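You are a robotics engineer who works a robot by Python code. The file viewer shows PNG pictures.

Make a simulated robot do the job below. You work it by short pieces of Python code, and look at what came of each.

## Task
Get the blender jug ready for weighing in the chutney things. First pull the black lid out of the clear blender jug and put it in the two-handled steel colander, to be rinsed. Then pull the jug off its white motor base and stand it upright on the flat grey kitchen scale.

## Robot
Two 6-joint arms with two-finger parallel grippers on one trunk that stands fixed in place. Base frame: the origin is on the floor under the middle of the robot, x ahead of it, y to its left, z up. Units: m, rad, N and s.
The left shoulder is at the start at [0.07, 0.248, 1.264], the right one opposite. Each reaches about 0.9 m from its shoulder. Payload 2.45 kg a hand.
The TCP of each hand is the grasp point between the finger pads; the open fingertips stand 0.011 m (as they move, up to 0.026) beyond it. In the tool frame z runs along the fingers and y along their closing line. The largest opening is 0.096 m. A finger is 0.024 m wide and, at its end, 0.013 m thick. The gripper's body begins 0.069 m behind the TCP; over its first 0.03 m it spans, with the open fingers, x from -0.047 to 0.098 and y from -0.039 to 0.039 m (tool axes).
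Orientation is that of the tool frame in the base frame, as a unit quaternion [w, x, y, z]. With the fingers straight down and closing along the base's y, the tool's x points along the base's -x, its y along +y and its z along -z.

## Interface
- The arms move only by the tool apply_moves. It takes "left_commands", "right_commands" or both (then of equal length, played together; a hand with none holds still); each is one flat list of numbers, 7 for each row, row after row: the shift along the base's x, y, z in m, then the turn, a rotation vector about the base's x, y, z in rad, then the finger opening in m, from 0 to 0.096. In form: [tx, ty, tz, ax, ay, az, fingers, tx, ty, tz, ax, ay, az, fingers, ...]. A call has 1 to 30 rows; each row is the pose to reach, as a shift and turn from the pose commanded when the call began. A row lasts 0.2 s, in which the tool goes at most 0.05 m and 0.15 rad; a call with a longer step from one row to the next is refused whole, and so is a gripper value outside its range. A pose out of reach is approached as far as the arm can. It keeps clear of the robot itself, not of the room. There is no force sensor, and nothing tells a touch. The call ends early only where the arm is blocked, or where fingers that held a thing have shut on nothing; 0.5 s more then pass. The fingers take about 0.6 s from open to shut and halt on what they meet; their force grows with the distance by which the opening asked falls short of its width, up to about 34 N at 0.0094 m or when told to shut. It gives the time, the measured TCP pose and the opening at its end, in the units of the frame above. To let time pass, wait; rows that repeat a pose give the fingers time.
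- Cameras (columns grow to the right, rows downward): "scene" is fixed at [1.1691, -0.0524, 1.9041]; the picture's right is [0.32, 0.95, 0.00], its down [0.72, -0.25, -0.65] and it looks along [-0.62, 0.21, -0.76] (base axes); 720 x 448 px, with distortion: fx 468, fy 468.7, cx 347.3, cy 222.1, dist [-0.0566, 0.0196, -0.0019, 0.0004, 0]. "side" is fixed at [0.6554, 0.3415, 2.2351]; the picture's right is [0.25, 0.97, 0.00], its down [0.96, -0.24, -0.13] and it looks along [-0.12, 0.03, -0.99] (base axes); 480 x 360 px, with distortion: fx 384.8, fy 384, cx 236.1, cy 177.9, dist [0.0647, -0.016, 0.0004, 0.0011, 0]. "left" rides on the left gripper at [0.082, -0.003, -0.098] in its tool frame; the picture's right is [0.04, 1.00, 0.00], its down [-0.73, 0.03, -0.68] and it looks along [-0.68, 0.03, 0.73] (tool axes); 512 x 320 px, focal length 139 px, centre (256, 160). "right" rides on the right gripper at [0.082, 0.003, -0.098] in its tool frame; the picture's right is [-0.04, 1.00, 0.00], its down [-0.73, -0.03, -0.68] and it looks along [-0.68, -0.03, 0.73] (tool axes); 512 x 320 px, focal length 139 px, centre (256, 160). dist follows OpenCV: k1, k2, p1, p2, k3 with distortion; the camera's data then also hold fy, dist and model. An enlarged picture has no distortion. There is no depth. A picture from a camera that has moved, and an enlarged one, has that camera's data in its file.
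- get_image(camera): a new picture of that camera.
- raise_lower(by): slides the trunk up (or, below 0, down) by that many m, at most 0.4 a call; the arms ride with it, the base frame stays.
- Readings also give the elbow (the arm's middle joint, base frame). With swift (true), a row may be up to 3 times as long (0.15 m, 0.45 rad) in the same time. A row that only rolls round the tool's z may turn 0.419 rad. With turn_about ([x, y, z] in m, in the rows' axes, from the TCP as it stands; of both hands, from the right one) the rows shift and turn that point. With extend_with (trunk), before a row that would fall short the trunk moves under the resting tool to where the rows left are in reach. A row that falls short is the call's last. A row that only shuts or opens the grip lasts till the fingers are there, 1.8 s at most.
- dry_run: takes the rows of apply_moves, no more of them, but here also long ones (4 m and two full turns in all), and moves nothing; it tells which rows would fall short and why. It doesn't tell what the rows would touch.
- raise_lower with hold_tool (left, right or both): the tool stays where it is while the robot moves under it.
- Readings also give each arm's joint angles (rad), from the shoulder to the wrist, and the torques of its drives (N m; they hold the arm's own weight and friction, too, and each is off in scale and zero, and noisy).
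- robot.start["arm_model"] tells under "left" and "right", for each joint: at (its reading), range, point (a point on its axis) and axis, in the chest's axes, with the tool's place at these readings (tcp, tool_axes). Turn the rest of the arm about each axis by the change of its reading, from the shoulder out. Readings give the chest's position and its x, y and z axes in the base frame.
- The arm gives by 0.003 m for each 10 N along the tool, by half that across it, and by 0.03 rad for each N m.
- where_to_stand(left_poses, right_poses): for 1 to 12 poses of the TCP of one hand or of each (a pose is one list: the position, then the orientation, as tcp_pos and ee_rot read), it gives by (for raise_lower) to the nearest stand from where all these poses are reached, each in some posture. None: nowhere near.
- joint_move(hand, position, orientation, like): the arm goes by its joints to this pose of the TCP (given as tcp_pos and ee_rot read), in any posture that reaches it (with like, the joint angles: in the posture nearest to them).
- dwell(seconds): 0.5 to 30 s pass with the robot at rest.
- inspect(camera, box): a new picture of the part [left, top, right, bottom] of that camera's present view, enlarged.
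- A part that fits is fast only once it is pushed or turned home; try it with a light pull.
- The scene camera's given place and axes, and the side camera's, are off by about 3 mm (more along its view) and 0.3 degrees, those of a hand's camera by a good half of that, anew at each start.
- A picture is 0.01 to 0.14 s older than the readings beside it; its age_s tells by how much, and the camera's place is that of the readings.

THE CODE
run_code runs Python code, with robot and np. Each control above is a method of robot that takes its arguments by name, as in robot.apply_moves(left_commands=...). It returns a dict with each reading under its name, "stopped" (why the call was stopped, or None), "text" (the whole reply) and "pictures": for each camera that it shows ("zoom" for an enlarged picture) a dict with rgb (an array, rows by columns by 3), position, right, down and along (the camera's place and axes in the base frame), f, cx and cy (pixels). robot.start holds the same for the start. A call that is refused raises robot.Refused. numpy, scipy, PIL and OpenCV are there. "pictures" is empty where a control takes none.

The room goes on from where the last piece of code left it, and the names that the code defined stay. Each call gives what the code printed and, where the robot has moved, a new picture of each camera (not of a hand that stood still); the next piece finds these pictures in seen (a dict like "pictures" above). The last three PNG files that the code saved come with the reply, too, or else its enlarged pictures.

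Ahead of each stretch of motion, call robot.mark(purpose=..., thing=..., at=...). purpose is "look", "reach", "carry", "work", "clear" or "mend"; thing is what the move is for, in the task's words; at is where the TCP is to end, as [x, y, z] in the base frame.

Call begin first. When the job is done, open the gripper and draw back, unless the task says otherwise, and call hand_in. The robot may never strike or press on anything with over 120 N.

Request:
begin()

```text
The code runs in /workdir/runs/start0.
time: 0.0
left_tcp_pos: [0.5639, 0.2484, 1.32]
left_ee_rot: [-0.001, 0.0, 1.0, 0.0]
left_gripper_width: 0.0961
left_joint angles: [2.719, 0.0, 0.0, 1.456, 0.0, -1.262, 0.0]
left_joint torques: [18.22, -0.6, 0.39, -7.73, -0.04, 0.04, 0.02]
left_elbow: [0.2524, 0.2483, 1.5951]
right_tcp_pos: [0.5644, -0.2478, 1.3233]
right_ee_rot: [-0.002, 0.0, 1.0, 0.0]
right_gripper_width: 0.0958
right_joint angles: [2.721, 0.0, 0.0, 1.449, 0.0, -1.269, 0.0]
right_joint torques: [16.28, -0.71, -0.29, -7.49, 0.04, 0.04, -0.01]
right_elbow: [0.2513, -0.2503, 1.5938]
trunk travel left (down, up): [-0.748, 0.092]
chest position: [0.004, -0.0001, 1.2633]
chest axes: [[1.0, 0.0, -0.0037], [0.0, 1.0, 0.0], [0.0037, 0.0, 1.0]]
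at 0 s; pictures: scene, right, left, side
```

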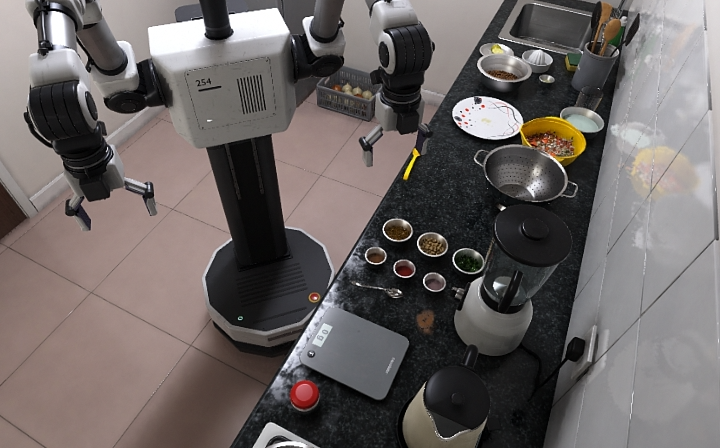

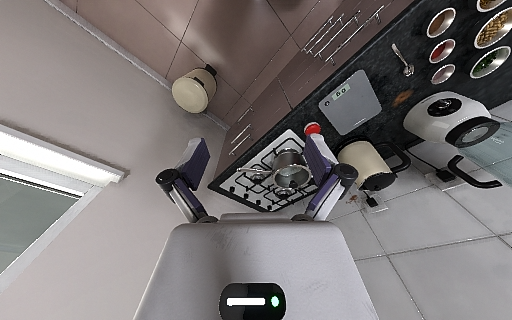

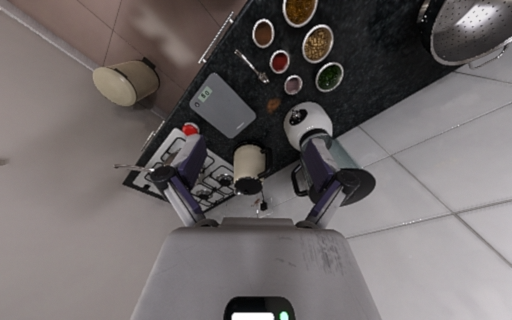

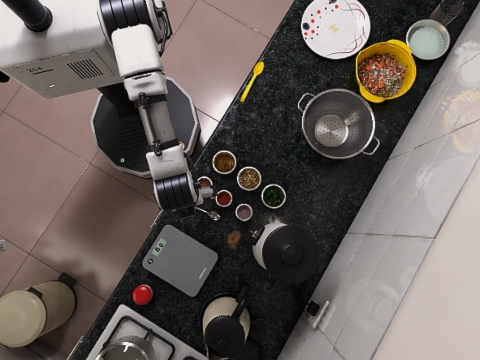

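```python
import cv2, json
from PIL import Image
print(robot.start.keys())
print(robot.start['arm_model'])
for k,p in robot.start['pictures'].items(): print(k,{a:b for a,b in p.items() if a!='rgb'})
Z={}
def zoom(cam,box,name):
    r=robot.inspect(camera=cam,box=box); p=r['pictures']['zoom']; Z[name]=p
    print(name,p['rgb'].shape,{a:b for a,b in p.items() if a!='rgb'})
    Image.fromarray(p['rgb']).save(name+'.png'); return p
zoom('scene',[430,190,610,370],'s1');
zoom('side',[235,205,335,305],'t1');
zoom('left',[270,90,390,210],'l1');
```

```text
dict_keys(['stopped', 'text', 'time', 'left_tcp_pos', 'left_ee_rot', 'left_gripper_width', 'left_joint angles', 'left_joint torques', 'left_elbow', 'right_tcp_pos', 'right_ee_rot', 'right_gripper_width', 'right_joint angles', 'right_joint torques', 'right_elbow', 'trunk travel left (down, up)', 'chest position', 'chest axes', 'pictures', 'arm_model'])
{'left': {'at': [2.71957, 0.0, 0.0, 1.45473, 0.0, -1.26205, 0.0], 'range': [[-1.15192, 2.96706], [-0.40143, 2.56563], [0.0, 0.0], [0.03491, 2.51327], [-2.86234, 2.86234], [-2.00713, 2.00713], [-3.00197, 3.00197]], 'point': [[0.0653, 0.1759, 0.0005], [0.0653, 0.2482, 0.0005], [0.1111, 0.2482, 0.1035], [0.2463, 0.2482, 0.3313], [0.3506, 0.2482, 0.3312], [0.5527, 0.2482, 0.2682], [0.553, 0.2482, 0.2132]], 'axis': [[0.0, -1.0, 0.0], [-0.9137, 0.0, 0.4063], [0.0, 0.0, 0.0], [0.0, 1.0, 0.0], [-0.9546, 0.0, 0.2978], [0.0, -1.0, 0.0], [-0.0063, 0.0, 1.0]], 'slides': [False, False, False, False, False, False, False], 'tcp': [0.554, 0.2482, 0.0616], 'tool_axes': [[-1.0, 0.0, -0.0063], [0.0, 1.0, 0.0], [0.0063, 0.0, -1.0]]}, 'right': {'at': [2.72079, 0.0, 0.0, 1.44897, 0.0, -1.2692, 0.0], 'range': [[-1.15192, 2.96706], [-0.40143, 2.56563], [0.0, 0.0], [0.03491, 2.51327], [-2.86234, 2.86234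], [-2.00713, 2.00713], [-3.00197, 3.00197]], 'point': [[0.0653, -0.176, 0.0005], [0.0653, -0.2483, 0.0005], [0.111, -0.2483, 0.1036], [0.2459, -0.2483, 0.3315], [0.3502, -0.2483, 0.3322], [0.5527, -0.2483, 0.2706], [0.553, -0.2483, 0.2156]], 'axis': [[0.0, -1.0, 0.0], [0.9143, 0.0, -0.4051], [0.0, 0.0, 0.0], [0.0, 1.0, 0.0001], [0.9567, 0.0, -0.291], [0.0, -1.0, 0.0], [0.0063, 0.0, -1.0]], 'slides': [False, False, False, False, False, False, False], 'tcp': [0.554, -0.2483, 0.064], 'tool_axes': [[-1.0, 0.0001, -0.0063], [0.0001, 1.0, 0.0], [0.0063, 0.0, -1.0]]}}
scene {'position': array([ 1.1691, -0.0524,  1.9041]), 'right': array([0.3232, 0.9463, 0.    ]), 'down': array([ 0.7189, -0.2455, -0.6502]), 'along': array([-0.6154,  0.2102, -0.7597]), 'f': 468.0, 'cx': 347.3, 'cy': 222.1, 'fy': 468.7, 'dist': array([-0.0566,  0.0196, -0.0019,  0.0004,  0.    ]), 'model': 'radial', 'age_s': 0.066}
right {'position': array([ 0.4819, -0.2457,  1.4206]), 'right': array([ 0.041 ,  0.9992, -0.001 ]), 'down': array([ 0.7341, -0.0294,  0.6784]), 'along': array([ 0.6779, -0.0285, -0.7347]), 'f': 138.6, 'cx': 256.0, 'cy': 160.0, 'age_s': 0.048}
left {'position': array([0.4833, 0.246 , 1.4187]), 'right': array([-4.030e-02,  9.992e-01,  7.000e-04]), 'down': array([0.7343, 0.0291, 0.6782]), 'along': array([ 0.6777,  0.0278, -0.7349]), 'f': 138.6, 'cx': 256.0, 'cy': 160.0, 'age_s': 0.036}
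side {'position': array([0.6554, 0.3415, 2.2351]), 'right': array([0.2452, 0.9695, 0.    ]), 'down': array([ 0.9615, -0.2432, -0.1277]), 'along': array([-0.1238,  0.0313, -0.9918]), 'f': 384.8, 'cx': 236.1, 'cy': 177.9, 'fy': 384.0, 'dist': array([ 0.0647, -0.016 ,  0.0004,  0.0011,  0.    ]), 'model': 'radial', 'age_s': 0.093}
s1 (450, 720, 3) {'position': array([ 1.1691, -0.0524,  1.9041]), 'right': array([0.3232, 0.9463, 0.    ]), 'down': array([ 0.7189, -0.2455, -0.6502]), 'along': array([-0.6154,  0.2102, -0.7597]), 'f': 1147.4, 'cx': -70.7, 'cy': 79.0, 'age_s': 0.066}
t1 (358, 480, 3) {'position': array([0.6554, 0.3415, 2.2351]), 'right': array([0.2452, 0.9695, 0.    ]), 'down': array([ 0.9615, -0.2432, -0.1277]), 'along': array([-0.1238,  0.0313, -0.9918]), 'f': 1386.6, 'cx': 64.6, 'cy': -97.5, 'age_s': 0.093}
l1 (320, 512, 3) {'position': array([0.4833, 0.246 , 1.4187]), 'right': array([-4.030e-02,  9.992e-01,  7.000e-04]), 'down': array([0.7343, 0.0291, 0.6782]), 'along': array([ 0.6777,  0.0278, -0.7349]), 'f': 369.5, 'cx': 58.7, 'cy': 186.7, 'age_s': 0.036}
at 0 s; pictures: s1.png, t1.png, l1.png
```

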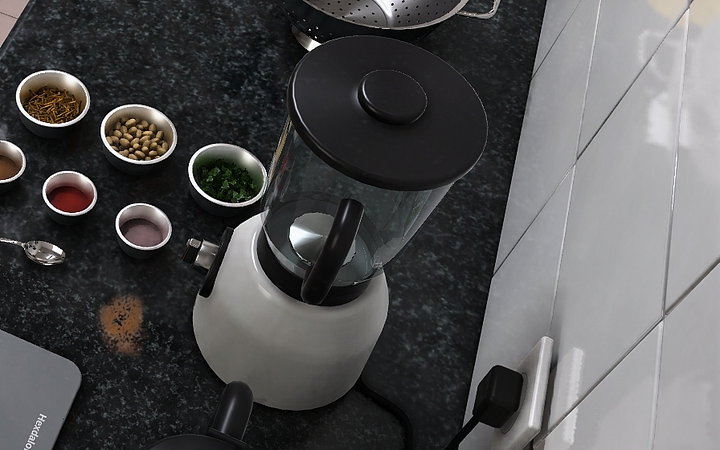

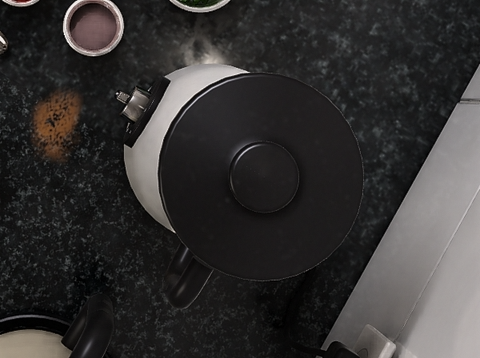

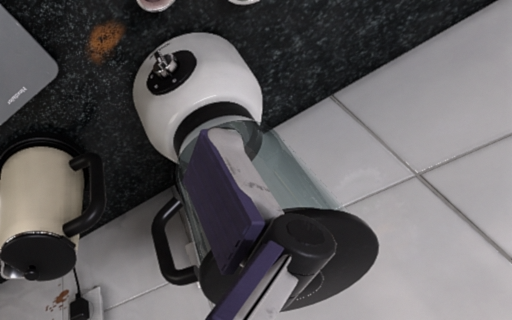

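```python
zoom('scene',[475,195,595,270],'s2');
zoom('right',[392,70,512,200],'r1');
zoom('scene',[455,250,575,335],'s3');
```

```text
s2 (450, 720, 3) {'position': array([ 1.1691, -0.0524,  1.9041]), 'right': array([0.3232, 0.9463, 0.    ]), 'down': array([ 0.7189, -0.2455, -0.6502]), 'along': array([-0.6154,  0.2102, -0.7597]), 'f': 2734.4, 'cx': -749.1, 'cy': 161.7, 'age_s': 0.066}
r1 (320, 512, 3) {'position': array([ 0.4819, -0.2457,  1.4206]), 'right': array([ 0.041 ,  0.9992, -0.001 ]), 'down': array([ 0.7341, -0.0294,  0.6784]), 'along': array([ 0.6779, -0.0285, -0.7347]), 'f': 341.1, 'cx': -118.2, 'cy': 221.5, 'age_s': 0.048}
s3 (450, 720, 3) {'position': array([ 1.1691, -0.0524,  1.9041]), 'right': array([0.3232, 0.9463, 0.    ]), 'down': array([ 0.7189, -0.2455, -0.6502]), 'along': array([-0.6154,  0.2102, -0.7597]), 'f': 2423.8, 'cx': -518.9, 'cy': -145.0, 'age_s': 0.066}
at 0 s; pictures: s2.png, r1.png, s3.png
```

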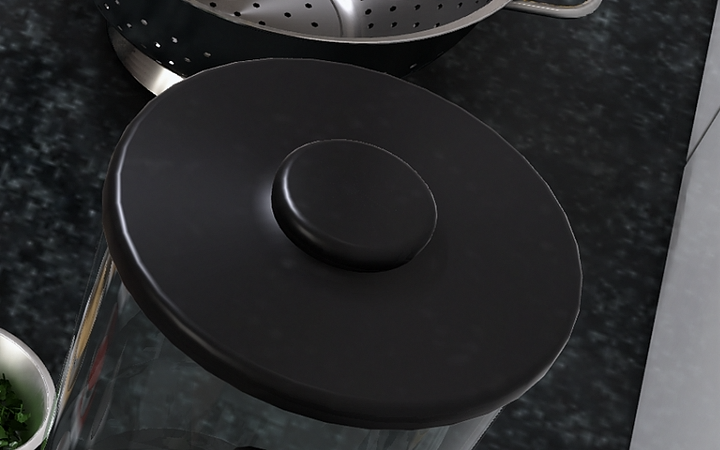

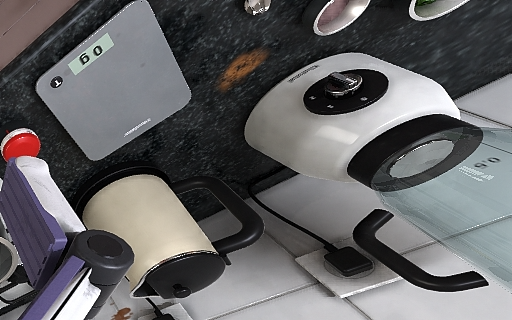

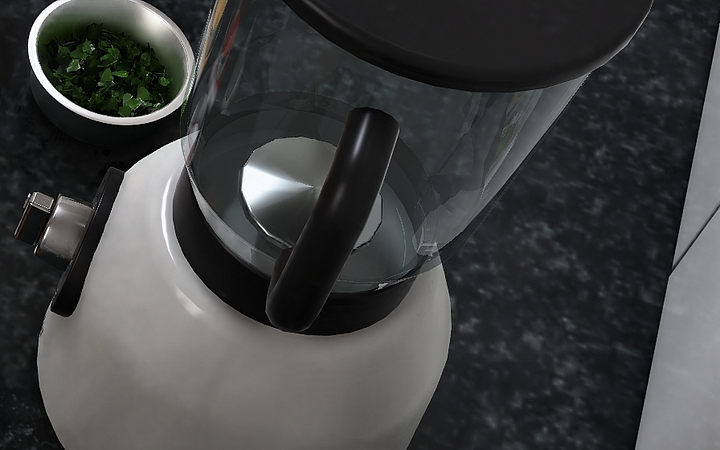

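```python
zoom('scene',[465,130,595,215],'s4');
zoom('side',[285,80,395,165],'t2');
zoom('scene',[285,300,435,410],'s5');
```

```text
s4 (450, 720, 3) {'position': array([ 1.1691, -0.0524,  1.9041]), 'right': array([0.3232, 0.9463, 0.    ]), 'down': array([ 0.7189, -0.2455, -0.6502]), 'along': array([-0.6154,  0.2102, -0.7597]), 'f': 2445.8, 'cx': -605.9, 'cy': 486.3, 'age_s': 0.066}
t2 (358, 480, 3) {'position': array([0.6554, 0.3415, 2.2351]), 'right': array([0.2452, 0.9695, 0.    ]), 'down': array([ 0.9615, -0.2432, -0.1277]), 'along': array([-0.1238,  0.0313, -0.9918]), 'f': 1626.2, 'cx': -194.7, 'cy': 412.3, 'age_s': 0.093}
s5 (450, 720, 3) {'position': array([ 1.1691, -0.0524,  1.9041]), 'right': array([0.3232, 0.9463, 0.    ]), 'down': array([ 0.7189, -0.2455, -0.6502]), 'along': array([-0.6154,  0.2102, -0.7597]), 'f': 1879.1, 'cx': 308.3, 'cy': -313.2, 'age_s': 0.066}
at 0 s; pictures: s4.png, t2.png, s5.png
```

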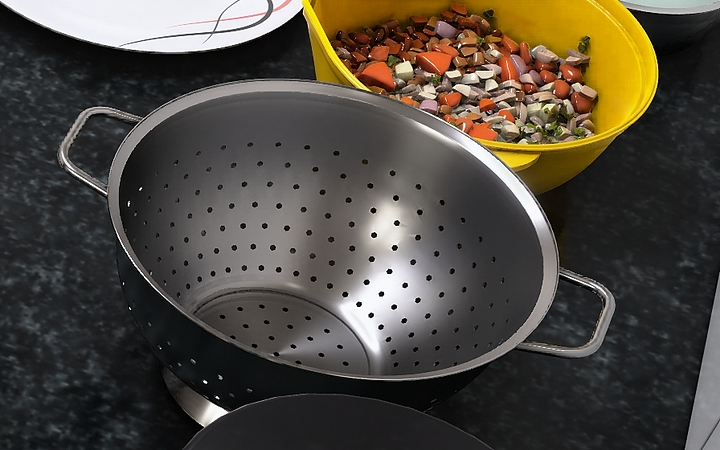

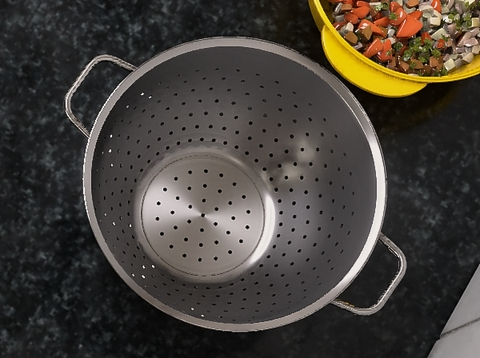

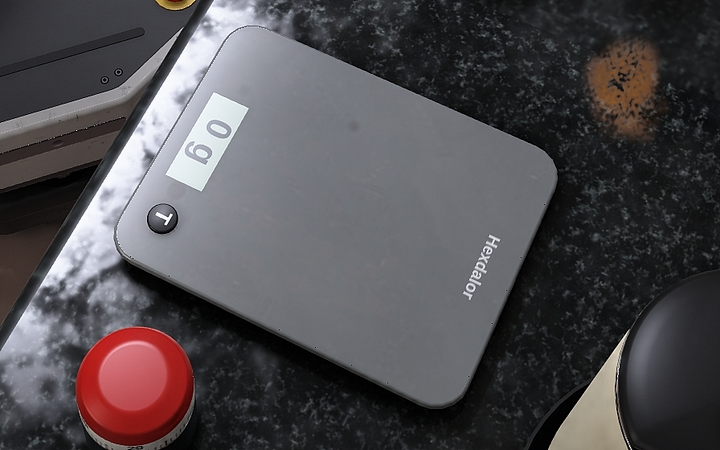

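```python
zoom('side',[125,215,245,305],'t3');
zoom('side',[190,240,350,360],'t4');
zoom('left',[180,60,280,150],'l2');
```

```text
t3 (358, 480, 3) {'position': array([0.6554, 0.3415, 2.2351]), 'right': array([0.2452, 0.9695, 0.    ]), 'down': array([ 0.9615, -0.2432, -0.1277]), 'along': array([-0.1238,  0.0313, -0.9918]), 'f': 1542.3, 'cx': 443.6, 'cy': -148.3, 'age_s': 0.093}
t4 (358, 480, 3) {'position': array([0.6554, 0.3415, 2.2351]), 'right': array([0.2452, 0.9695, 0.    ]), 'down': array([ 0.9615, -0.2432, -0.1277]), 'along': array([-0.1238,  0.0313, -0.9918]), 'f': 1162.2, 'cx': 138.7, 'cy': -185.8, 'age_s': 0.093}
l2 (320, 512, 3) {'position': array([0.4833, 0.246 , 1.4187]), 'right': array([-4.030e-02,  9.992e-01,  7.000e-04]), 'down': array([0.7343, 0.0291, 0.6782]), 'along': array([ 0.6777,  0.0278, -0.7349]), 'f': 492.7, 'cx': 348.4, 'cy': 355.6, 'age_s': 0.036}
at 0 s; pictures: t3.png, t4.png, l2.png
```

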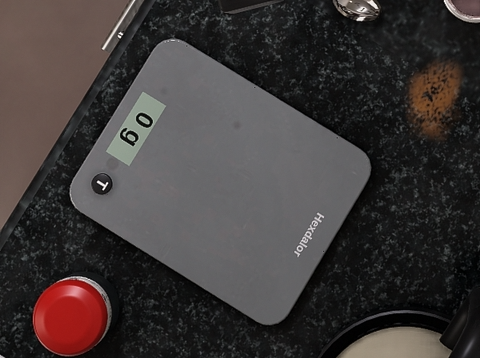

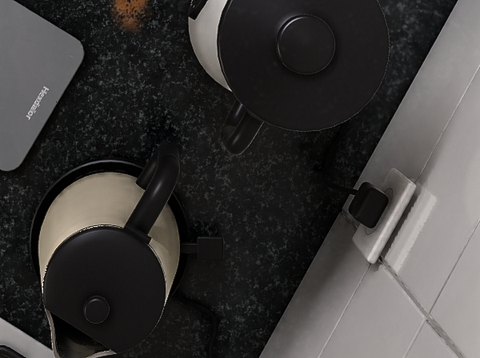

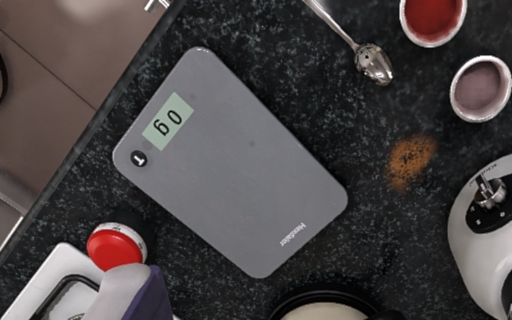

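```python
np.set_printoptions(precision=4,suppress=True)
def ray(p,u,v):
    if isinstance(p,str): p=Z[p]
    if 'dist' in p:
        K=np.array([[p['f'],0,p['cx']],[0,p['fy'],p['cy']],[0,0,1.]])
        x,y=cv2.undistortPoints(np.array([[[u,v]]],float),K,np.array(p['dist']))[0,0]
    else: x,y=(u-p['cx'])/p['f'],(v-p['cy'])/p['f']
    d=np.array(p['along'])+x*np.array(p['right'])+y*np.array(p['down'])
    return np.array(p['position']),d/np.linalg.norm(d)
def tri(*obs):
    A=np.zeros((3,3));b=np.zeros(3);rs=[ray(*o) for o in obs]
    for o,d in rs:
        M=np.eye(3)-np.outer(d,d);A+=M;b+=M@o
    X=np.linalg.solve(A,b)
    return X,np.array([np.linalg.norm(np.cross(X-o,d)) for o,d in rs])
def onz(p,u,v,z):
    o,d=ray(p,u,v);return o+d*(z-o[2])/d[2]
def proj(p,X):
    if isinstance(p,str): p=Z[p]
    X=np.atleast_2d(X)-np.array(p['position'])
    z=X@np.array(p['along']);x=X@np.array(p['right'])/z;y=X@np.array(p['down'])/z
    if 'dist' in p:
        k1,k2,p1,p2,k3=p['dist'];r2=x*x+y*y;s=1+k1*r2+k2*r2*r2
        x,y=x*s+2*p1*x*y+p2*(r2+2*x*x),y*s+p1*(r2+2*y*y)+2*p2*x*y
    return np.c_[p['cx']+p['f']*x,p['cy']+p.get('fy',p['f'])*y]
print('knob',tri(('s2',360,198),('t1',265,177)))
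print('T button',tri(('s5',163,218),('t3',101,184),('l2',139,159),('r1',57,83)))
print('scale spot',tri(('s5',353,126),('t3',237,125),('l2',251,144)))
print('disp corner',tri(('s5',249,108),('t3',166,104),('l2',194,110)))
print('disp corner',tri(('s5',202,191),('t3',129,166),('l2',160,151)))
print('stain',tri(('s5',626,84),('t3',436,96),('l2',411,160),('r1',243,68)))
print('col centre',tri(('s4',277,354),('t2',203,215)))
print('handle top attach',tri(('s3',375,115),('r1',483,281),('l1',195,276)))
print('handle low attach',tri(('s3',290,260),('r1',388,214),('l1',177,203)))
```

```text
knob (array([0.7556, 0.4626, 1.2346]), array([0.0002, 0.0002]))
T button (array([0.6962, 0.0238, 0.8774]), array([0.0037, 0.0035, 0.0041, 0.0028]))
scale spot (array([0.6753, 0.149 , 0.8785]), array([0.0043, 0.0034, 0.003 ]))
disp corner (array([0.6434, 0.0936, 0.8778]), array([0.0041, 0.0035, 0.0035]))
disp corner (array([0.6865, 0.0509, 0.8795]), array([0.0038, 0.0032, 0.0027]))
stain (array([0.6937, 0.3231, 0.8556]), array([0.0042, 0.0023, 0.0043, 0.0022]))
col centre (array([0.4015, 0.7571, 0.8682]), array([0.0019, 0.0019]))
handle top attach (array([0.8114, 0.4035, 1.1924]), array([0.0018, 0.0038, 0.003 ]))
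handle low attach (array([0.8057, 0.4056, 1.0877]), array([0.0021, 0.003 , 0.0046]))
at 0 s; pictures: none, as the robot has not moved
```

```python
from scipy.optimize import least_squares
def fitcircle(obs,x0):
    def res(x):
        out=[]
        for n,pts in obs.items():
            for u,v in pts:
                P=onz(n,u,v,x[2]);out.append(np.hypot(*(P[:2]-x[:2]))-x[3])
        return out
    s=least_squares(res,x0);return s.x,np.abs(s.fun).max()
print('lid',fitcircle({'s2':[(280,59),(400,80),(500,138),(560,205),(581,280),(560,350),(200,73),(130,125)],'t1':[(260,73),(363,180),(260,281),(159,175),(334,105),(333,250),(190,104),(190,250)]},[.755,.46,1.22,.07]))
print('lid low',fitcircle({'s2':[(103,200),(130,295),(200,365),(300,413),(400,428),(500,408)],'t1':[(260,73),(363,180),(260,281),(159,175),(334,105),(333,250),(190,104),(190,250)]},[.755,.46,1.22,.07]))
print('knob',fitcircle({'s2':[(335,139),(400,159),(437,215),(300,147),(425,185)],'t1':[(265,141),(299,177),(265,213),(230,177)]},[.755,.46,1.22,.03]))
print('knob low',fitcircle({'s2':[(272,200),(300,246),(370,272),(410,261)],'t1':[(265,141),(299,177),(265,213),(230,177)]},[.755,.46,1.22,.03]))
print('colander',fitcircle({'s4':[(107,190),(150,113),(270,79),(400,102),(500,161),(559,265),(520,343),(400,380),(250,354),(150,282)],'t2':[(235,37),(386,190),(235,331),(84,180),(340,80),(130,72),(130,288),(338,297)]},[.4,.76,.97,.12]))
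def circ(c,r,z,n=60):
    t=np.linspace(0,2*np.pi,n);return np.c_[c[0]+r*np.cos(t),c[1]+r*np.sin(t),np.full(n,z)]
def overlay(p,curves,name,scale=1):
    if isinstance(p,str): p=Z[p]
    im=cv2.resize(np.array(p['rgb']),None,fx=scale,fy=scale,interpolation=cv2.INTER_CUBIC)
    im=(255*(im/255.)**0.7).astype(np.uint8)
    for c in curves:
        q=(proj(p,c)+.5)*scale-.5
        for a in q:
            if np.abs(a).max()<5000: cv2.circle(im,(int(round(a[0])),int(round(a[1]))),1,(255,0,0),-1)
    Image.fromarray(im).save(name+'.png')
for n in ['s2','r1','l1']: overlay(n,[],n+'g',2)
for n,pts in {'t3':[(168,33),(378,158),(275,331),(64,205)],'s5':[(243,17),(566,157),(453,418),(105,250)]}.items():
    P=np.array([onz(n,*q,.878) for q in pts]);print(P,P.mean(0))
```

```text
lid (array([0.7554, 0.4615, 1.2204, 0.0733]), np.float64(0.0017938215039448036))
lid low (array([0.756 , 0.4622, 1.2125, 0.074 ]), np.float64(0.0022262630891425883))
knob (array([0.755 , 0.4619, 1.2341, 0.0247]), np.float64(0.0009846680128317749))
knob low (array([0.7555, 0.4625, 1.2283, 0.025 ]), np.float64(0.001220517547072992))
colander (array([0.4014, 0.7567, 0.974 , 0.1206]), np.float64(0.002883427525912724))
[[ 0.5818  0.1116  0.878 ]
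 [ 0.7311  0.2638  0.878 ]
 [ 0.8504  0.1438  0.878 ]
 [ 0.7034 -0.0081  0.878 ]] [0.7167 0.1278 0.878 ]
[[ 0.5817  0.1051  0.878 ]
 [ 0.7339  0.2575  0.878 ]
 [ 0.8542  0.1376  0.878 ]
 [ 0.7016 -0.0156  0.878 ]] [0.7179 0.1212 0.878 ]
at 0 s; pictures: s2g.png, r1g.png, l1g.png
```

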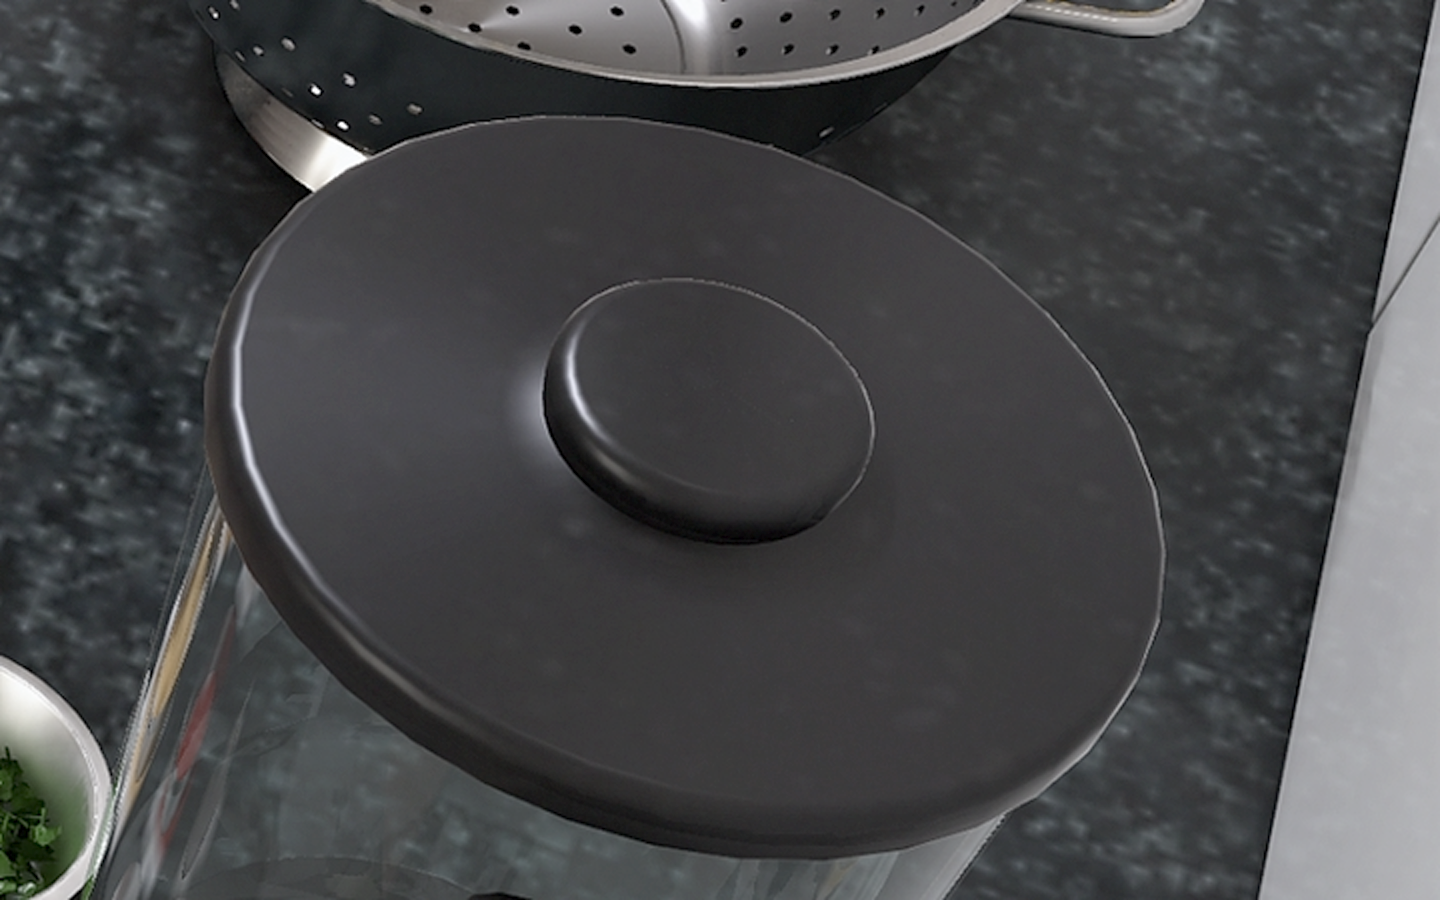

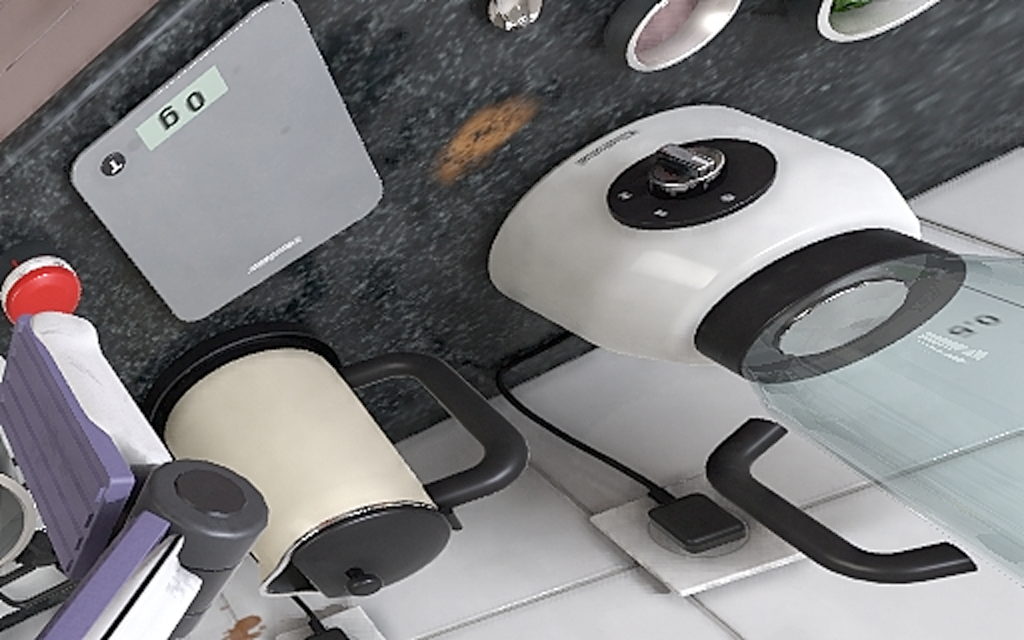

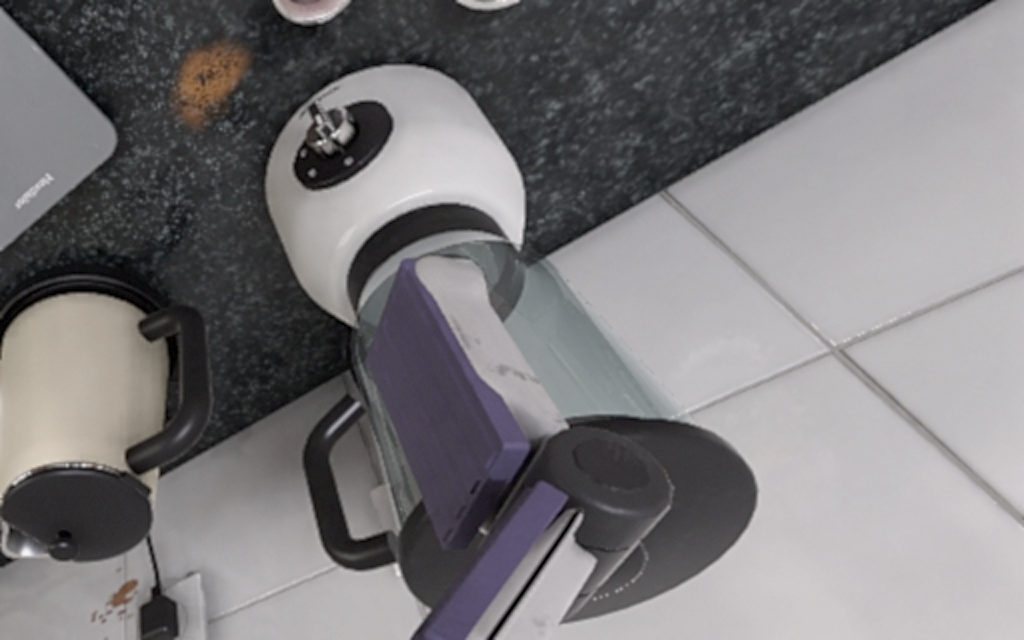

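```python
from scipy.spatial.transform import Rotation as Rot, Slerp
def q2R(q): return Rot.from_quat([q[1],q[2],q[3],q[0]])
def R2q(R): x,y,z,w=R.as_quat(); return [w,x,y,z]
R0=Rot.from_matrix(np.diag([-1.,1,-1]))
def ori(yaw,tilt,roll=0): # fingers lean outward (toward heading yaw) by tilt; roll about own axis
    return Rot.from_euler('z',yaw,degrees=True)*Rot.from_euler('y',-tilt,degrees=True)*Rot.from_euler('z',roll,degrees=True)*R0
st=robot.start
curP=np.array(st['left_tcp_pos']);curR=q2R(st['left_ee_rot']);curG=0.096
def row(P,R,g): return list(np.array(P)-curP)+list((R*curR.inv()).as_rotvec())+[g]
K=np.array([0.7555,0.462,1.236])
for tilt in [10,15,20,25,30]:
    R=ori(17,tilt); a=R.apply([0,0,1]); P=np.array([K[0],K[1],1.229])-a*0.018
    r=robot.dry_run(left_commands=row(P,R,.07)+row(P+[0,0,.05],R,.07))
    print(tilt,P,r['text'])
    print(robot.where_to_stand(left_poses=[list(P)+R2q(R),list(P+[0,0,.05])+R2q(R)])['text'])
```

```text
10 [0.7525 0.4611 1.2467] left hand would fall short: row 1, 2 (row 1: the arm is stretched; short by 0.019 m and 0.017 rad; no clear posture reaches the last pose from here; it does with the tool turned by [0.157, -0.506, 0.0] rad about the base axes; with extend_with the robot looks for a place from which the rows are in reach)
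by: None
15 [0.751  0.4606 1.2464] left hand would fall short: row 2 (row 2: joint 3 at its end (1 is at the shoulder); short by 0.021 m and 0.0 rad; the last pose is in reach with the trunk moved by 0.05 m; with extend_with the robot looks for a place from which the rows are in reach)
by: None
20 [0.7496 0.4602 1.2459] every row is in reach
by: None
25 [0.7482 0.4598 1.2453] every row is in reach
by: None
30 [0.7469 0.4594 1.2446] every row is in reach
by: 0.0
at 0 s; pictures: scene, side
```

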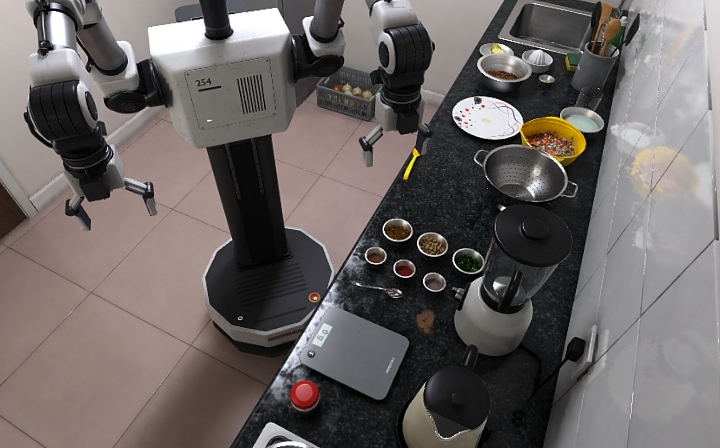

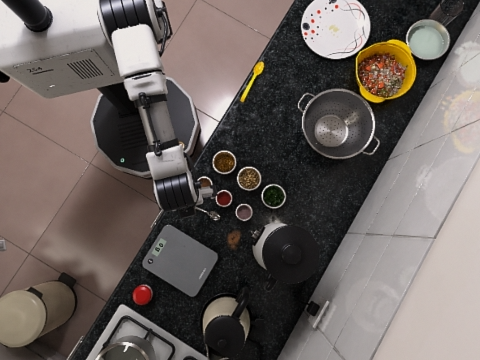

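```python
AM=robot.start['arm_model']['left']
def fk(q,chest=np.array([0.004,0,1.2633])):
    T=np.eye(4);pts=[]
    for i in range(7):
        ax=np.array(AM['axis'][i]);p=np.array(AM['point'][i])
        pts.append(T[:3,:3]@p+T[:3,3])
        if np.linalg.norm(ax)<.5: continue
        Rm=Rot.from_rotvec(ax/np.linalg.norm(ax)*(q[i]-AM['at'][i])).as_matrix()
        A=np.eye(4);A[:3,:3]=Rm;A[:3,3]=p-Rm@p;T=T@A
    C=np.array(st['chest axes']).T
    return C@(T[:3,:3]@AM['tcp']+T[:3,3])+chest, Rot.from_matrix(C@T[:3,:3]@np.array(AM['tool_axes']).T), np.array(pts)@C.T+chest
q0=np.array(st['left_joint angles'])
print(fk(q0)[0])
def ik(P,R,q=q0,dz=0):
    idx=[0,1,3,4,5,6];ch=np.array([0.008,0,1.2613+dz])
    def f(x):
        qq=np.zeros(7);qq[idx]=x;p,r,_=fk(qq,ch);return np.r_[p-P,0.3*(r*R.inv()).as_rotvec()]
    rg=np.array(AM['range'])[idx]
    s=least_squares(f,np.clip(q[idx],rg[:,0]+1e-3,rg[:,1]-1e-3),bounds=(rg[:,0],rg[:,1]));qq=np.zeros(7);qq[idx]=s.x
    return qq,np.linalg.norm(s.fun)
for nm,P,R in [('knob',[.7496,.46,1.246],ori(17,20)),('knobup',[.7496,.46,1.30],ori(17,20)),('knobup2',[.7496,.46,1.32],ori(17,20)),('col up',[.40,.755,1.2],ori(57,20)),('col',[.40,.755,.94],ori(57,20)),
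   ('rim',[.69,.442,1.19],ori(17,5,90)),('rim',[.69,.442,1.19],ori(17,5,-90)),('rimup',[.69,.442,1.25],ori(17,5,90)),('scale',[.66,.15,1.08],ori(-10,5,90)),
   ('handle',[.835,.385,1.14],ori(45,90)),('handle',[.835,.385,1.14],ori(70,90)),('handle top',[.825,.395,1.19],ori(45,20,90))]:
    print(nm,*ik(np.array(P),R))
zoom('scene',[50,165,170,240],'g1');zoom('scene',[340,105,460,180],'g2');zoom('right',[140,110,370,240],'g3');
```

```text
[0.5579 0.2482 1.3222]
knob [ 2.2109  0.3109  0.      0.7492 -0.2118 -1.0922  0.0769] 7.895860988870921e-11
knobup [ 2.1899  0.2943  0.      0.5376 -0.1853 -1.2819  0.0463] 6.440584566035272e-09
knobup2 [ 2.1483  0.2869  0.      0.3898 -0.167  -1.3883  0.0282] 3.35611346625954e-11
col up [ 2.9671  1.1781  0.      1.231  -1.363  -1.3564  0.7188] 0.0493766647435954
col [ 2.7361  1.5709  0.      1.4248 -1.8208 -0.9827  0.9898] 0.017259384421956684
rim [ 2.2315  0.327   0.      0.9295 -0.216  -1.1948  1.6686] 1.0350928206884047e-09
rim [ 2.2316  0.3272  0.      0.9295 -0.2161 -1.1948 -1.4731] 6.39279360523653e-09
rimup [ 2.2611  0.3112  0.      0.7968 -0.2049 -1.3556  1.6512] 1.20795422074467e-12
scale [ 2.2261 -0.2014  0.      1.3455  0.1735 -0.7902  1.4448] 4.75823183142765e-13
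handle [ 1.8457 -0.0166  0.      1.0418 -2.1604 -1.0435  2.5033] 1.518554417741752e-14
handle [ 1.4793 -0.0801  0.      0.1814 -1.6543 -1.292   1.8536] 0.01177368632698297
handle top [ 1.8252  0.1359  0.      0.1815 -0.2488 -1.3191  2.2372] 0.024007467315957796
g1 (450, 720, 3) {'position': array([ 1.1691, -0.0524,  1.9041]), 'right': array([0.3232, 0.9463, 0.    ]), 'down': array([ 0.7189, -0.2455, -0.6502]), 'along': array([-0.6154,  0.2102, -0.7597]), 'f': 2694.4, 'cx': 1749.0, 'cy': 337.8, 'age_s': 0.066}
g2 (450, 720, 3) {'position': array([ 1.1691, -0.0524,  1.9041]), 'right': array([0.3232, 0.9463, 0.    ]), 'down': array([ 0.7189, -0.2455, -0.6502]), 'along': array([-0.6154,  0.2102, -0.7597]), 'f': 2790.4, 'cx': 43.9, 'cy': 700.4, 'age_s': 0.066}
g3 (320, 512, 3) {'position': array([ 0.4819, -0.2457,  1.4206]), 'right': array([ 0.041 ,  0.9992, -0.001 ]), 'down': array([ 0.7341, -0.0294,  0.6784]), 'along': array([ 0.6779, -0.0285, -0.7347]), 'f': 308.5, 'cx': 258.2, 'cy': 126.6, 'age_s': 0.048}
at 0 s; pictures: g1.png, g2.png, g3.png
```

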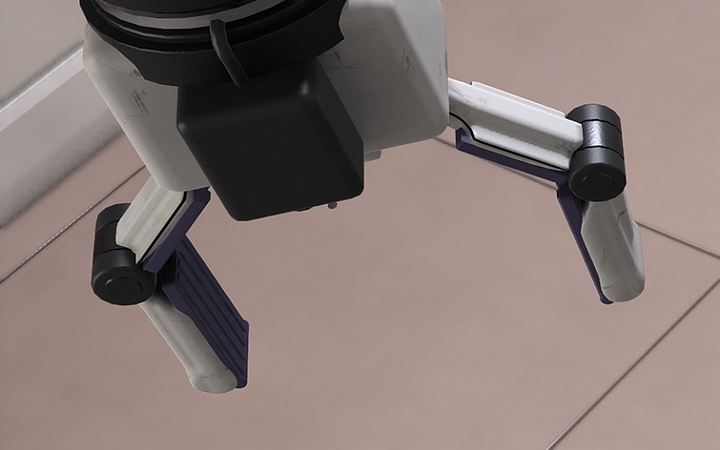

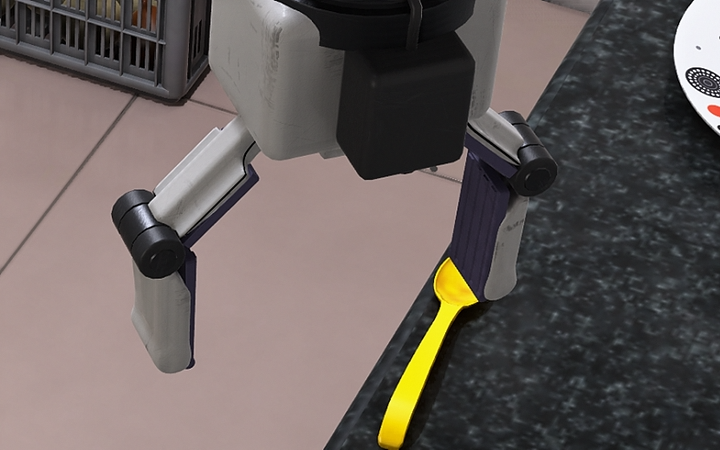

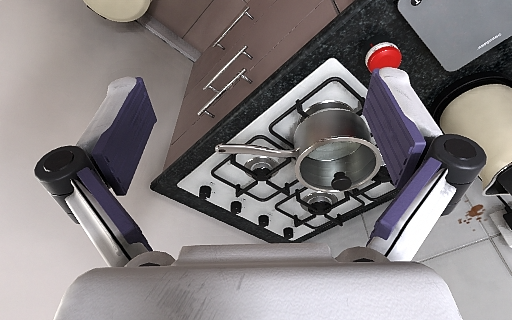

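```python
C=np.array([0.4014,0.7567])
for dz in [0,0.05,-0.05]:
  for z in [1.2,1.1,1.03,0.97,0.94]:
    s=''
    for yaw in [-60,-20,20,57,90,120,150,180]:
        R=ori(yaw,20);P=np.r_[C,z]-R.apply([0,0,.018])*[1,1,0]
        q,e=ik(P,R);s+=f' {yaw}:{e:.3f}({q[0]:.2f},{q[1]:.2f})'
    print(dz,z,s)
# colander profile
print('bottom ring',fitcircle({'s4':[(193,315),(220,296),(260,290),(310,303),(350,333),(369,368)],'t2':[(203,155),(264,215),(203,276),(141,215)]},[.4,.76,.87,.05]))
cur=[circ(C,r,z,90) for r,z in [(.1206,.974),(.103,.93),(.09,.90),(.074,.88)]]
overlay('s4',cur,'o1',2);overlay('t2',cur,'o2',2)
zoom('left',[402,0,512,80],'l3');overlay('l3',cur,'o3',2)
```

```text
0 1.2  -60:0.000(2.82,1.21) -20:0.033(2.97,1.25) 20:0.060(2.97,1.21) 57:0.052(2.97,1.18) 90:0.023(2.97,1.16) 120:0.000(2.88,1.11) 150:0.000(2.64,1.00) 180:0.000(2.42,0.95)
0 1.1  -60:0.000(2.77,1.34) -20:0.035(2.97,1.42) 20:0.059(2.97,1.40) 57:0.047(2.97,1.38) 90:0.016(2.97,1.36) 120:0.000(2.76,1.21) 150:0.000(2.51,1.07) 180:0.000(2.30,1.01)
0 1.03  -60:0.000(2.52,1.34) -20:0.029(2.97,1.55) 20:0.052(2.97,1.54) 57:0.039(2.97,1.53) 90:0.007(2.97,1.52) 120:0.000(2.57,1.21) 150:0.000(2.33,1.06) 180:0.000(2.13,1.00)
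0 0.97  -60:0.000(2.18,1.27) -20:0.019(2.79,1.57) 20:0.042(2.81,1.57) 57:0.028(2.83,1.57) 90:0.000(2.70,1.45) 120:0.000(2.34,1.15) 150:0.000(2.13,1.03) 180:0.000(1.93,0.97)
0 0.94  -60:0.000(1.99,1.22) -20:0.011(2.69,1.57) 20:0.033(2.70,1.57) 57:0.019(2.73,1.57) 90:0.000(2.47,1.33) 120:0.000(2.21,1.11) 150:0.000(2.02,1.00) 180:0.000(1.81,0.95)
0.05 1.2  -60:0.000(2.82,1.21) -20:0.033(2.97,1.25) 20:0.060(2.97,1.21) 57:0.052(2.97,1.18) 90:0.023(2.97,1.16) 120:0.000(2.88,1.11) 150:0.000(2.64,1.00) 180:0.000(2.42,0.95)
0.05 1.1  -60:0.000(2.77,1.34) -20:0.035(2.97,1.42) 20:0.059(2.97,1.40) 57:0.047(2.97,1.38) 90:0.016(2.97,1.36) 120:0.000(2.76,1.21) 150:0.000(2.51,1.07) 180:0.000(2.30,1.01)
0.05 1.03  -60:0.000(2.52,1.34) -20:0.029(2.97,1.55) 20:0.052(2.97,1.54) 57:0.039(2.97,1.53) 90:0.007(2.97,1.52) 120:0.000(2.57,1.21) 150:0.000(2.33,1.06) 180:0.000(2.13,1.00)
0.05 0.97  -60:0.000(2.18,1.27) -20:0.019(2.79,1.57) 20:0.042(2.81,1.57) 57:0.028(2.83,1.57) 90:0.000(2.70,1.45) 120:0.000(2.34,1.15) 150:0.000(2.13,1.03) 180:0.000(1.93,0.97)
0.05 0.94  -60:0.000(1.99,1.22) -20:0.011(2.69,1.57) 20:0.033(2.70,1.57) 57:0.019(2.73,1.57) 90:0.000(2.47,1.33) 120:0.000(2.21,1.11) 150:0.000(2.02,1.00) 180:0.000(1.81,0.95)
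-0.05 1.2  -60:0.000(2.82,1.21) -20:0.033(2.97,1.25) 20:0.060(2.97,1.21) 57:0.052(2.97,1.18) 90:0.023(2.97,1.16) 120:0.000(2.88,1.11) 150:0.000(2.64,1.00) 180:0.000(2.42,0.95)
-0.05 1.1  -60:0.000(2.77,1.34) -20:0.035(2.97,1.42) 20:0.059(2.97,1.40) 57:0.047(2.97,1.38) 90:0.016(2.97,1.36) 120:0.000(2.76,1.21) 150:0.000(2.51,1.07) 180:0.000(2.30,1.01)
-0.05 1.03  -60:0.000(2.52,1.34) -20:0.029(2.97,1.55) 20:0.052(2.97,1.54) 57:0.039(2.97,1.53) 90:0.007(2.97,1.52) 120:0.000(2.57,1.21) 150:0.000(2.33,1.06) 180:0.000(2.13,1.00)
-0.05 0.97  -60:0.000(2.18,1.27) -20:0.019(2.79,1.57) 20:0.042(2.81,1.57) 57:0.028(2.83,1.57) 90:0.000(2.70,1.45) 120:0.000(2.34,1.15) 150:0.000(2.13,1.03) 180:0.000(1.93,0.97)
-0.05 0.94  -60:0.000(1.99,1.22) -20:0.011(2.69,1.57) 20:0.033(2.70,1.57) 57:0.019(2.73,1.57) 90:0.000(2.47,1.33) 120:0.000(2.21,1.11) 150:0.000(2.02,1.00) 180:0.000(1.81,0.95)
bottom ring (array([0.4005, 0.7566, 0.8663, 0.0531]), np.float64(0.0026151215445501946))
l3 (320, 512, 3) {'position': array([0.4833, 0.246 , 1.4187]), 'right': array([-0.0403,  0.9992,  0.0007]), 'down': array([0.7343, 0.0291, 0.6782]), 'along': array([ 0.6777,  0.0278, -0.7349]), 'f': 554.3, 'cx': -512.0, 'cy': 640.0, 'age_s': 0.036}
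at 0 s; pictures: o2.png, l3.png, o3.png
```

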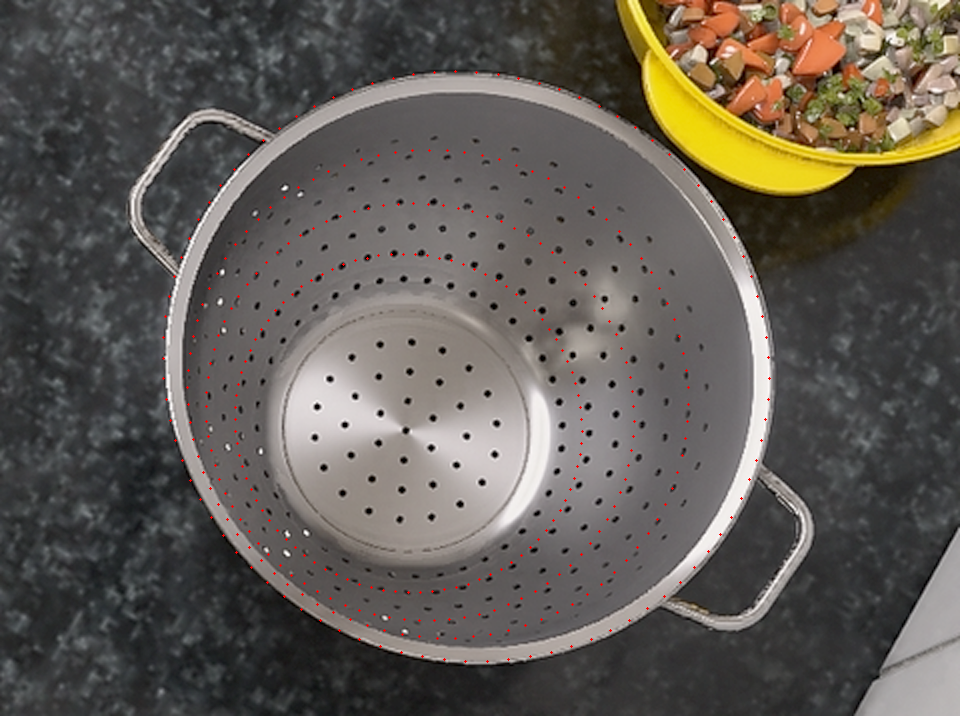

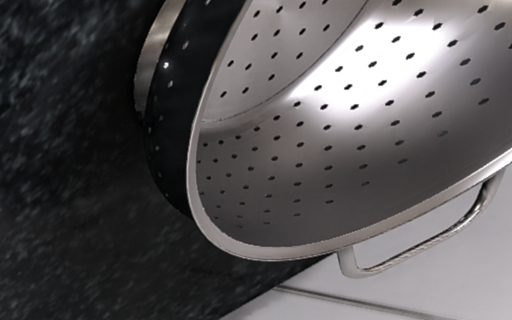

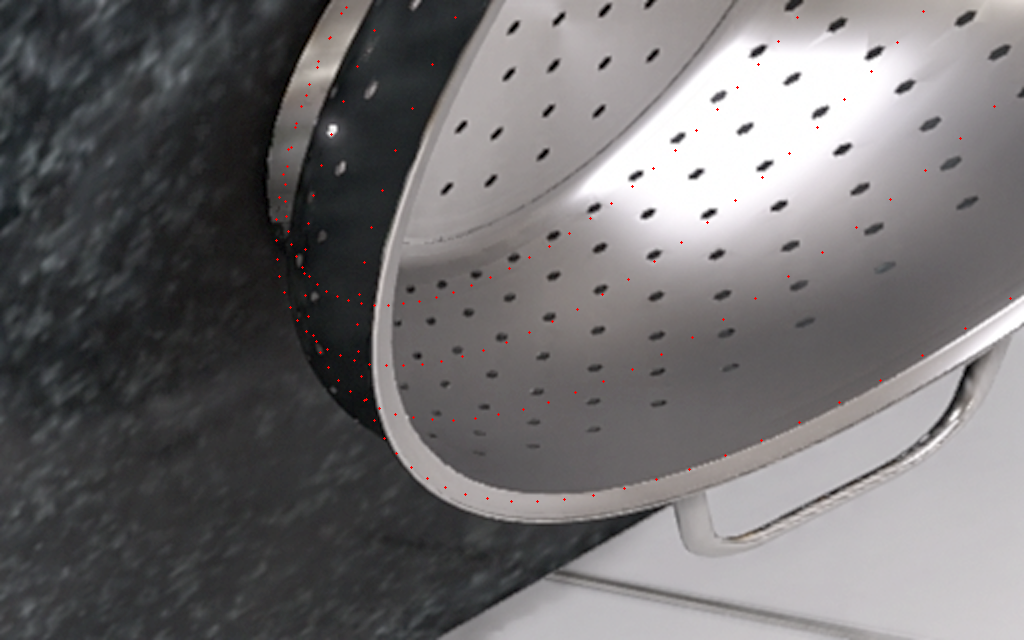

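```python
from scipy.interpolate import PchipInterpolator
cur=np.array([*curP,0,0,0,0.096])   # x y z yaw tilt roll grip
def plan(wps,n,ts=None):
    W=np.array([cur]+[list(w) for w in wps],float)
    if ts is None:
        d=[max(np.linalg.norm(b[:3]-a[:3])/.05,(ori(*b[3:6])*ori(*a[3:6]).inv()).magnitude()/.15,1e-3) for a,b in zip(W[:-1],W[1:])]
    else: d=ts
    s=np.r_[0,np.cumsum(d)];s/=s[-1]
    f=PchipInterpolator(s,W)
    v=np.minimum(1,np.minimum(np.arange(n)+.8,n-np.arange(n)-.4)/min(3,n/2));u=np.cumsum(v)/v.sum()
    return f(u)
def rows_of(path):
    out=[]
    for w in path: out+=row(w[:3],ori(*w[3:6]),float(np.clip(w[6],0,.096)))
    return [float(x) for x in out]
def show(r):
    print('stopped',r['stopped'],'t',r['time']);print('tcp',r['left_tcp_pos'],'grip',r['left_gripper_width'],'q',r['left_joint angles'],'tau',r['left_joint torques'],'chest',r['chest position'])
def go(path):
    global cur,curP,curR,last
    r=robot.apply_moves(left_commands=rows_of(path));last=r
    cur=np.array(path[-1],float);curP=cur[:3].copy();curR=ori(*cur[3:6])
    show(r);print('err',np.array(r['left_tcp_pos'])-curP,(q2R(r['left_ee_rot'])*curR.inv()).as_rotvec())
    if r['stopped']: print(r['text'])
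    return r
p=plan([[.722,.451,1.283,17,20,0,.074]],10)
t=robot.dry_run(left_commands=rows_of(p))['text'];print(t)
if 'every row' in t:
    robot.mark(purpose='reach',thing='black lid',at=[.7496,.460,1.249])
    go(p)
    zoom('left',[176,80,336,220],'k1')
```

```text
every row is in reach
stopped None t 3.2
tcp [0.7213, 0.4503, 1.2842] grip 0.0742 q [2.368, 0.312, 0.0, 0.927, -0.264, -1.075, 0.119] tau [23.89, -6.38, 0.64, -7.69, -0.06, 0.56, 0.04] chest [0.005, -0.0004, 1.2634]
err [-0.0007 -0.0007  0.0012] [-0.002   0.0032  0.0007]
k1 (320, 512, 3) {'position': array([0.6166, 0.4149, 1.3486]), 'right': array([-0.3261,  0.9452, -0.0152]), 'down': array([0.4326, 0.1636, 0.8866]), 'along': array([ 0.8405,  0.2826, -0.4622]), 'f': 316.7, 'cx': 256.0, 'cy': 182.9, 'age_s': 0.029}
at 3 s; pictures: scene, left, side, k1.png
```

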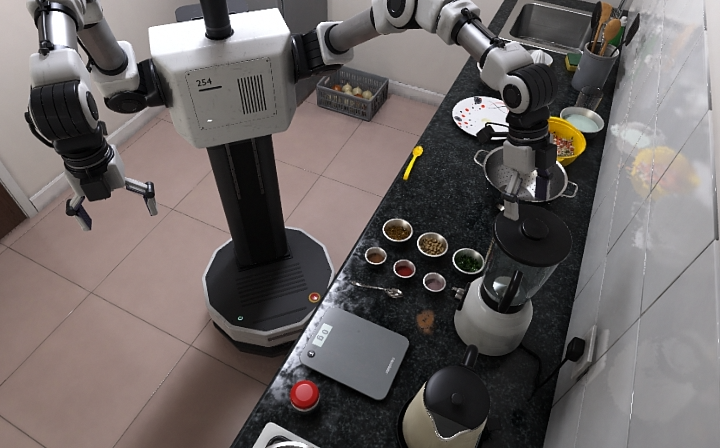

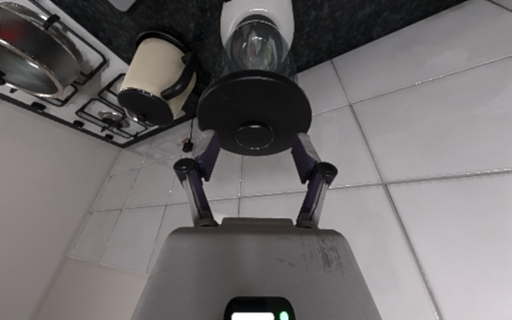

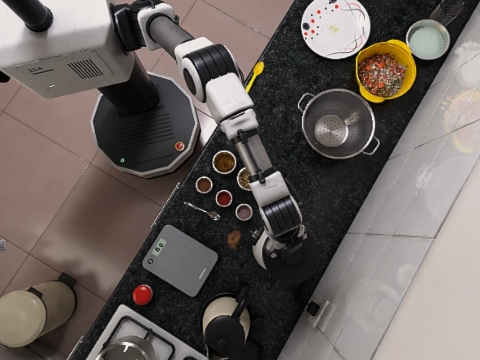

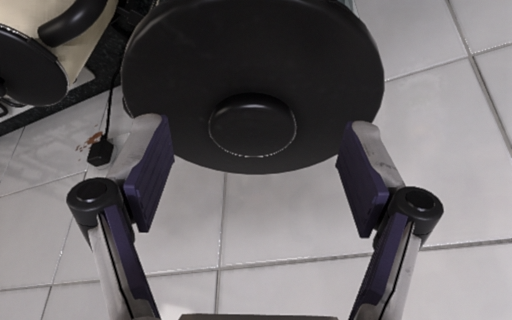

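```python
zoom('left',[186,62,326,162],'k2')
zoom('scene',[470,165,590,250],'k3')
def gam(n,g=.5,s=2,out=None):
    im=cv2.resize(np.array(Z[n]['rgb']),None,fx=s,fy=s,interpolation=cv2.INTER_CUBIC);Image.fromarray((255*(im/255.)**g).astype(np.uint8)).save((out or n+'g')+'.png')
gam('k2')
def toolpts(pts,r=None):
    r=r or last;return np.array(r['left_tcp_pos'])+q2R(r['left_ee_rot']).apply(pts)
def pads(w,e):
    P=[]
    for s in (-1,1):
        P+=[[x,s*w/2,e] for x in np.linspace(-.012,.012,9)]+[[x,s*w/2,z] for x in (-.012,.012) for z in np.linspace(e-.04,e,9)]
    return toolpts(np.array(P))
cs=[circ(K,.0247,1.2341),circ(K,.0733,1.2204),pads(.074,.019)]
overlay('k2',cs,'o1',2);overlay('k3',cs,'o2',2)
```

```text
k2 (320, 512, 3) {'position': array([0.6166, 0.4149, 1.3486]), 'right': array([-0.3261,  0.9452, -0.0152]), 'down': array([0.4326, 0.1636, 0.8866]), 'along': array([ 0.8405,  0.2826, -0.4622]), 'f': 443.4, 'cx': 256.0, 'cy': 313.6, 'age_s': 0.029}
k3 (450, 720, 3) {'position': array([ 1.1691, -0.0524,  1.9041]), 'right': array([0.3232, 0.9463, 0.    ]), 'down': array([ 0.7189, -0.2455, -0.6502]), 'along': array([-0.6154,  0.2102, -0.7597]), 'f': 2448.3, 'cx': -606.0, 'cy': 300.8, 'age_s': 0.092}
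at 3 s; pictures: k2g.png, o1.png, o2.png
```

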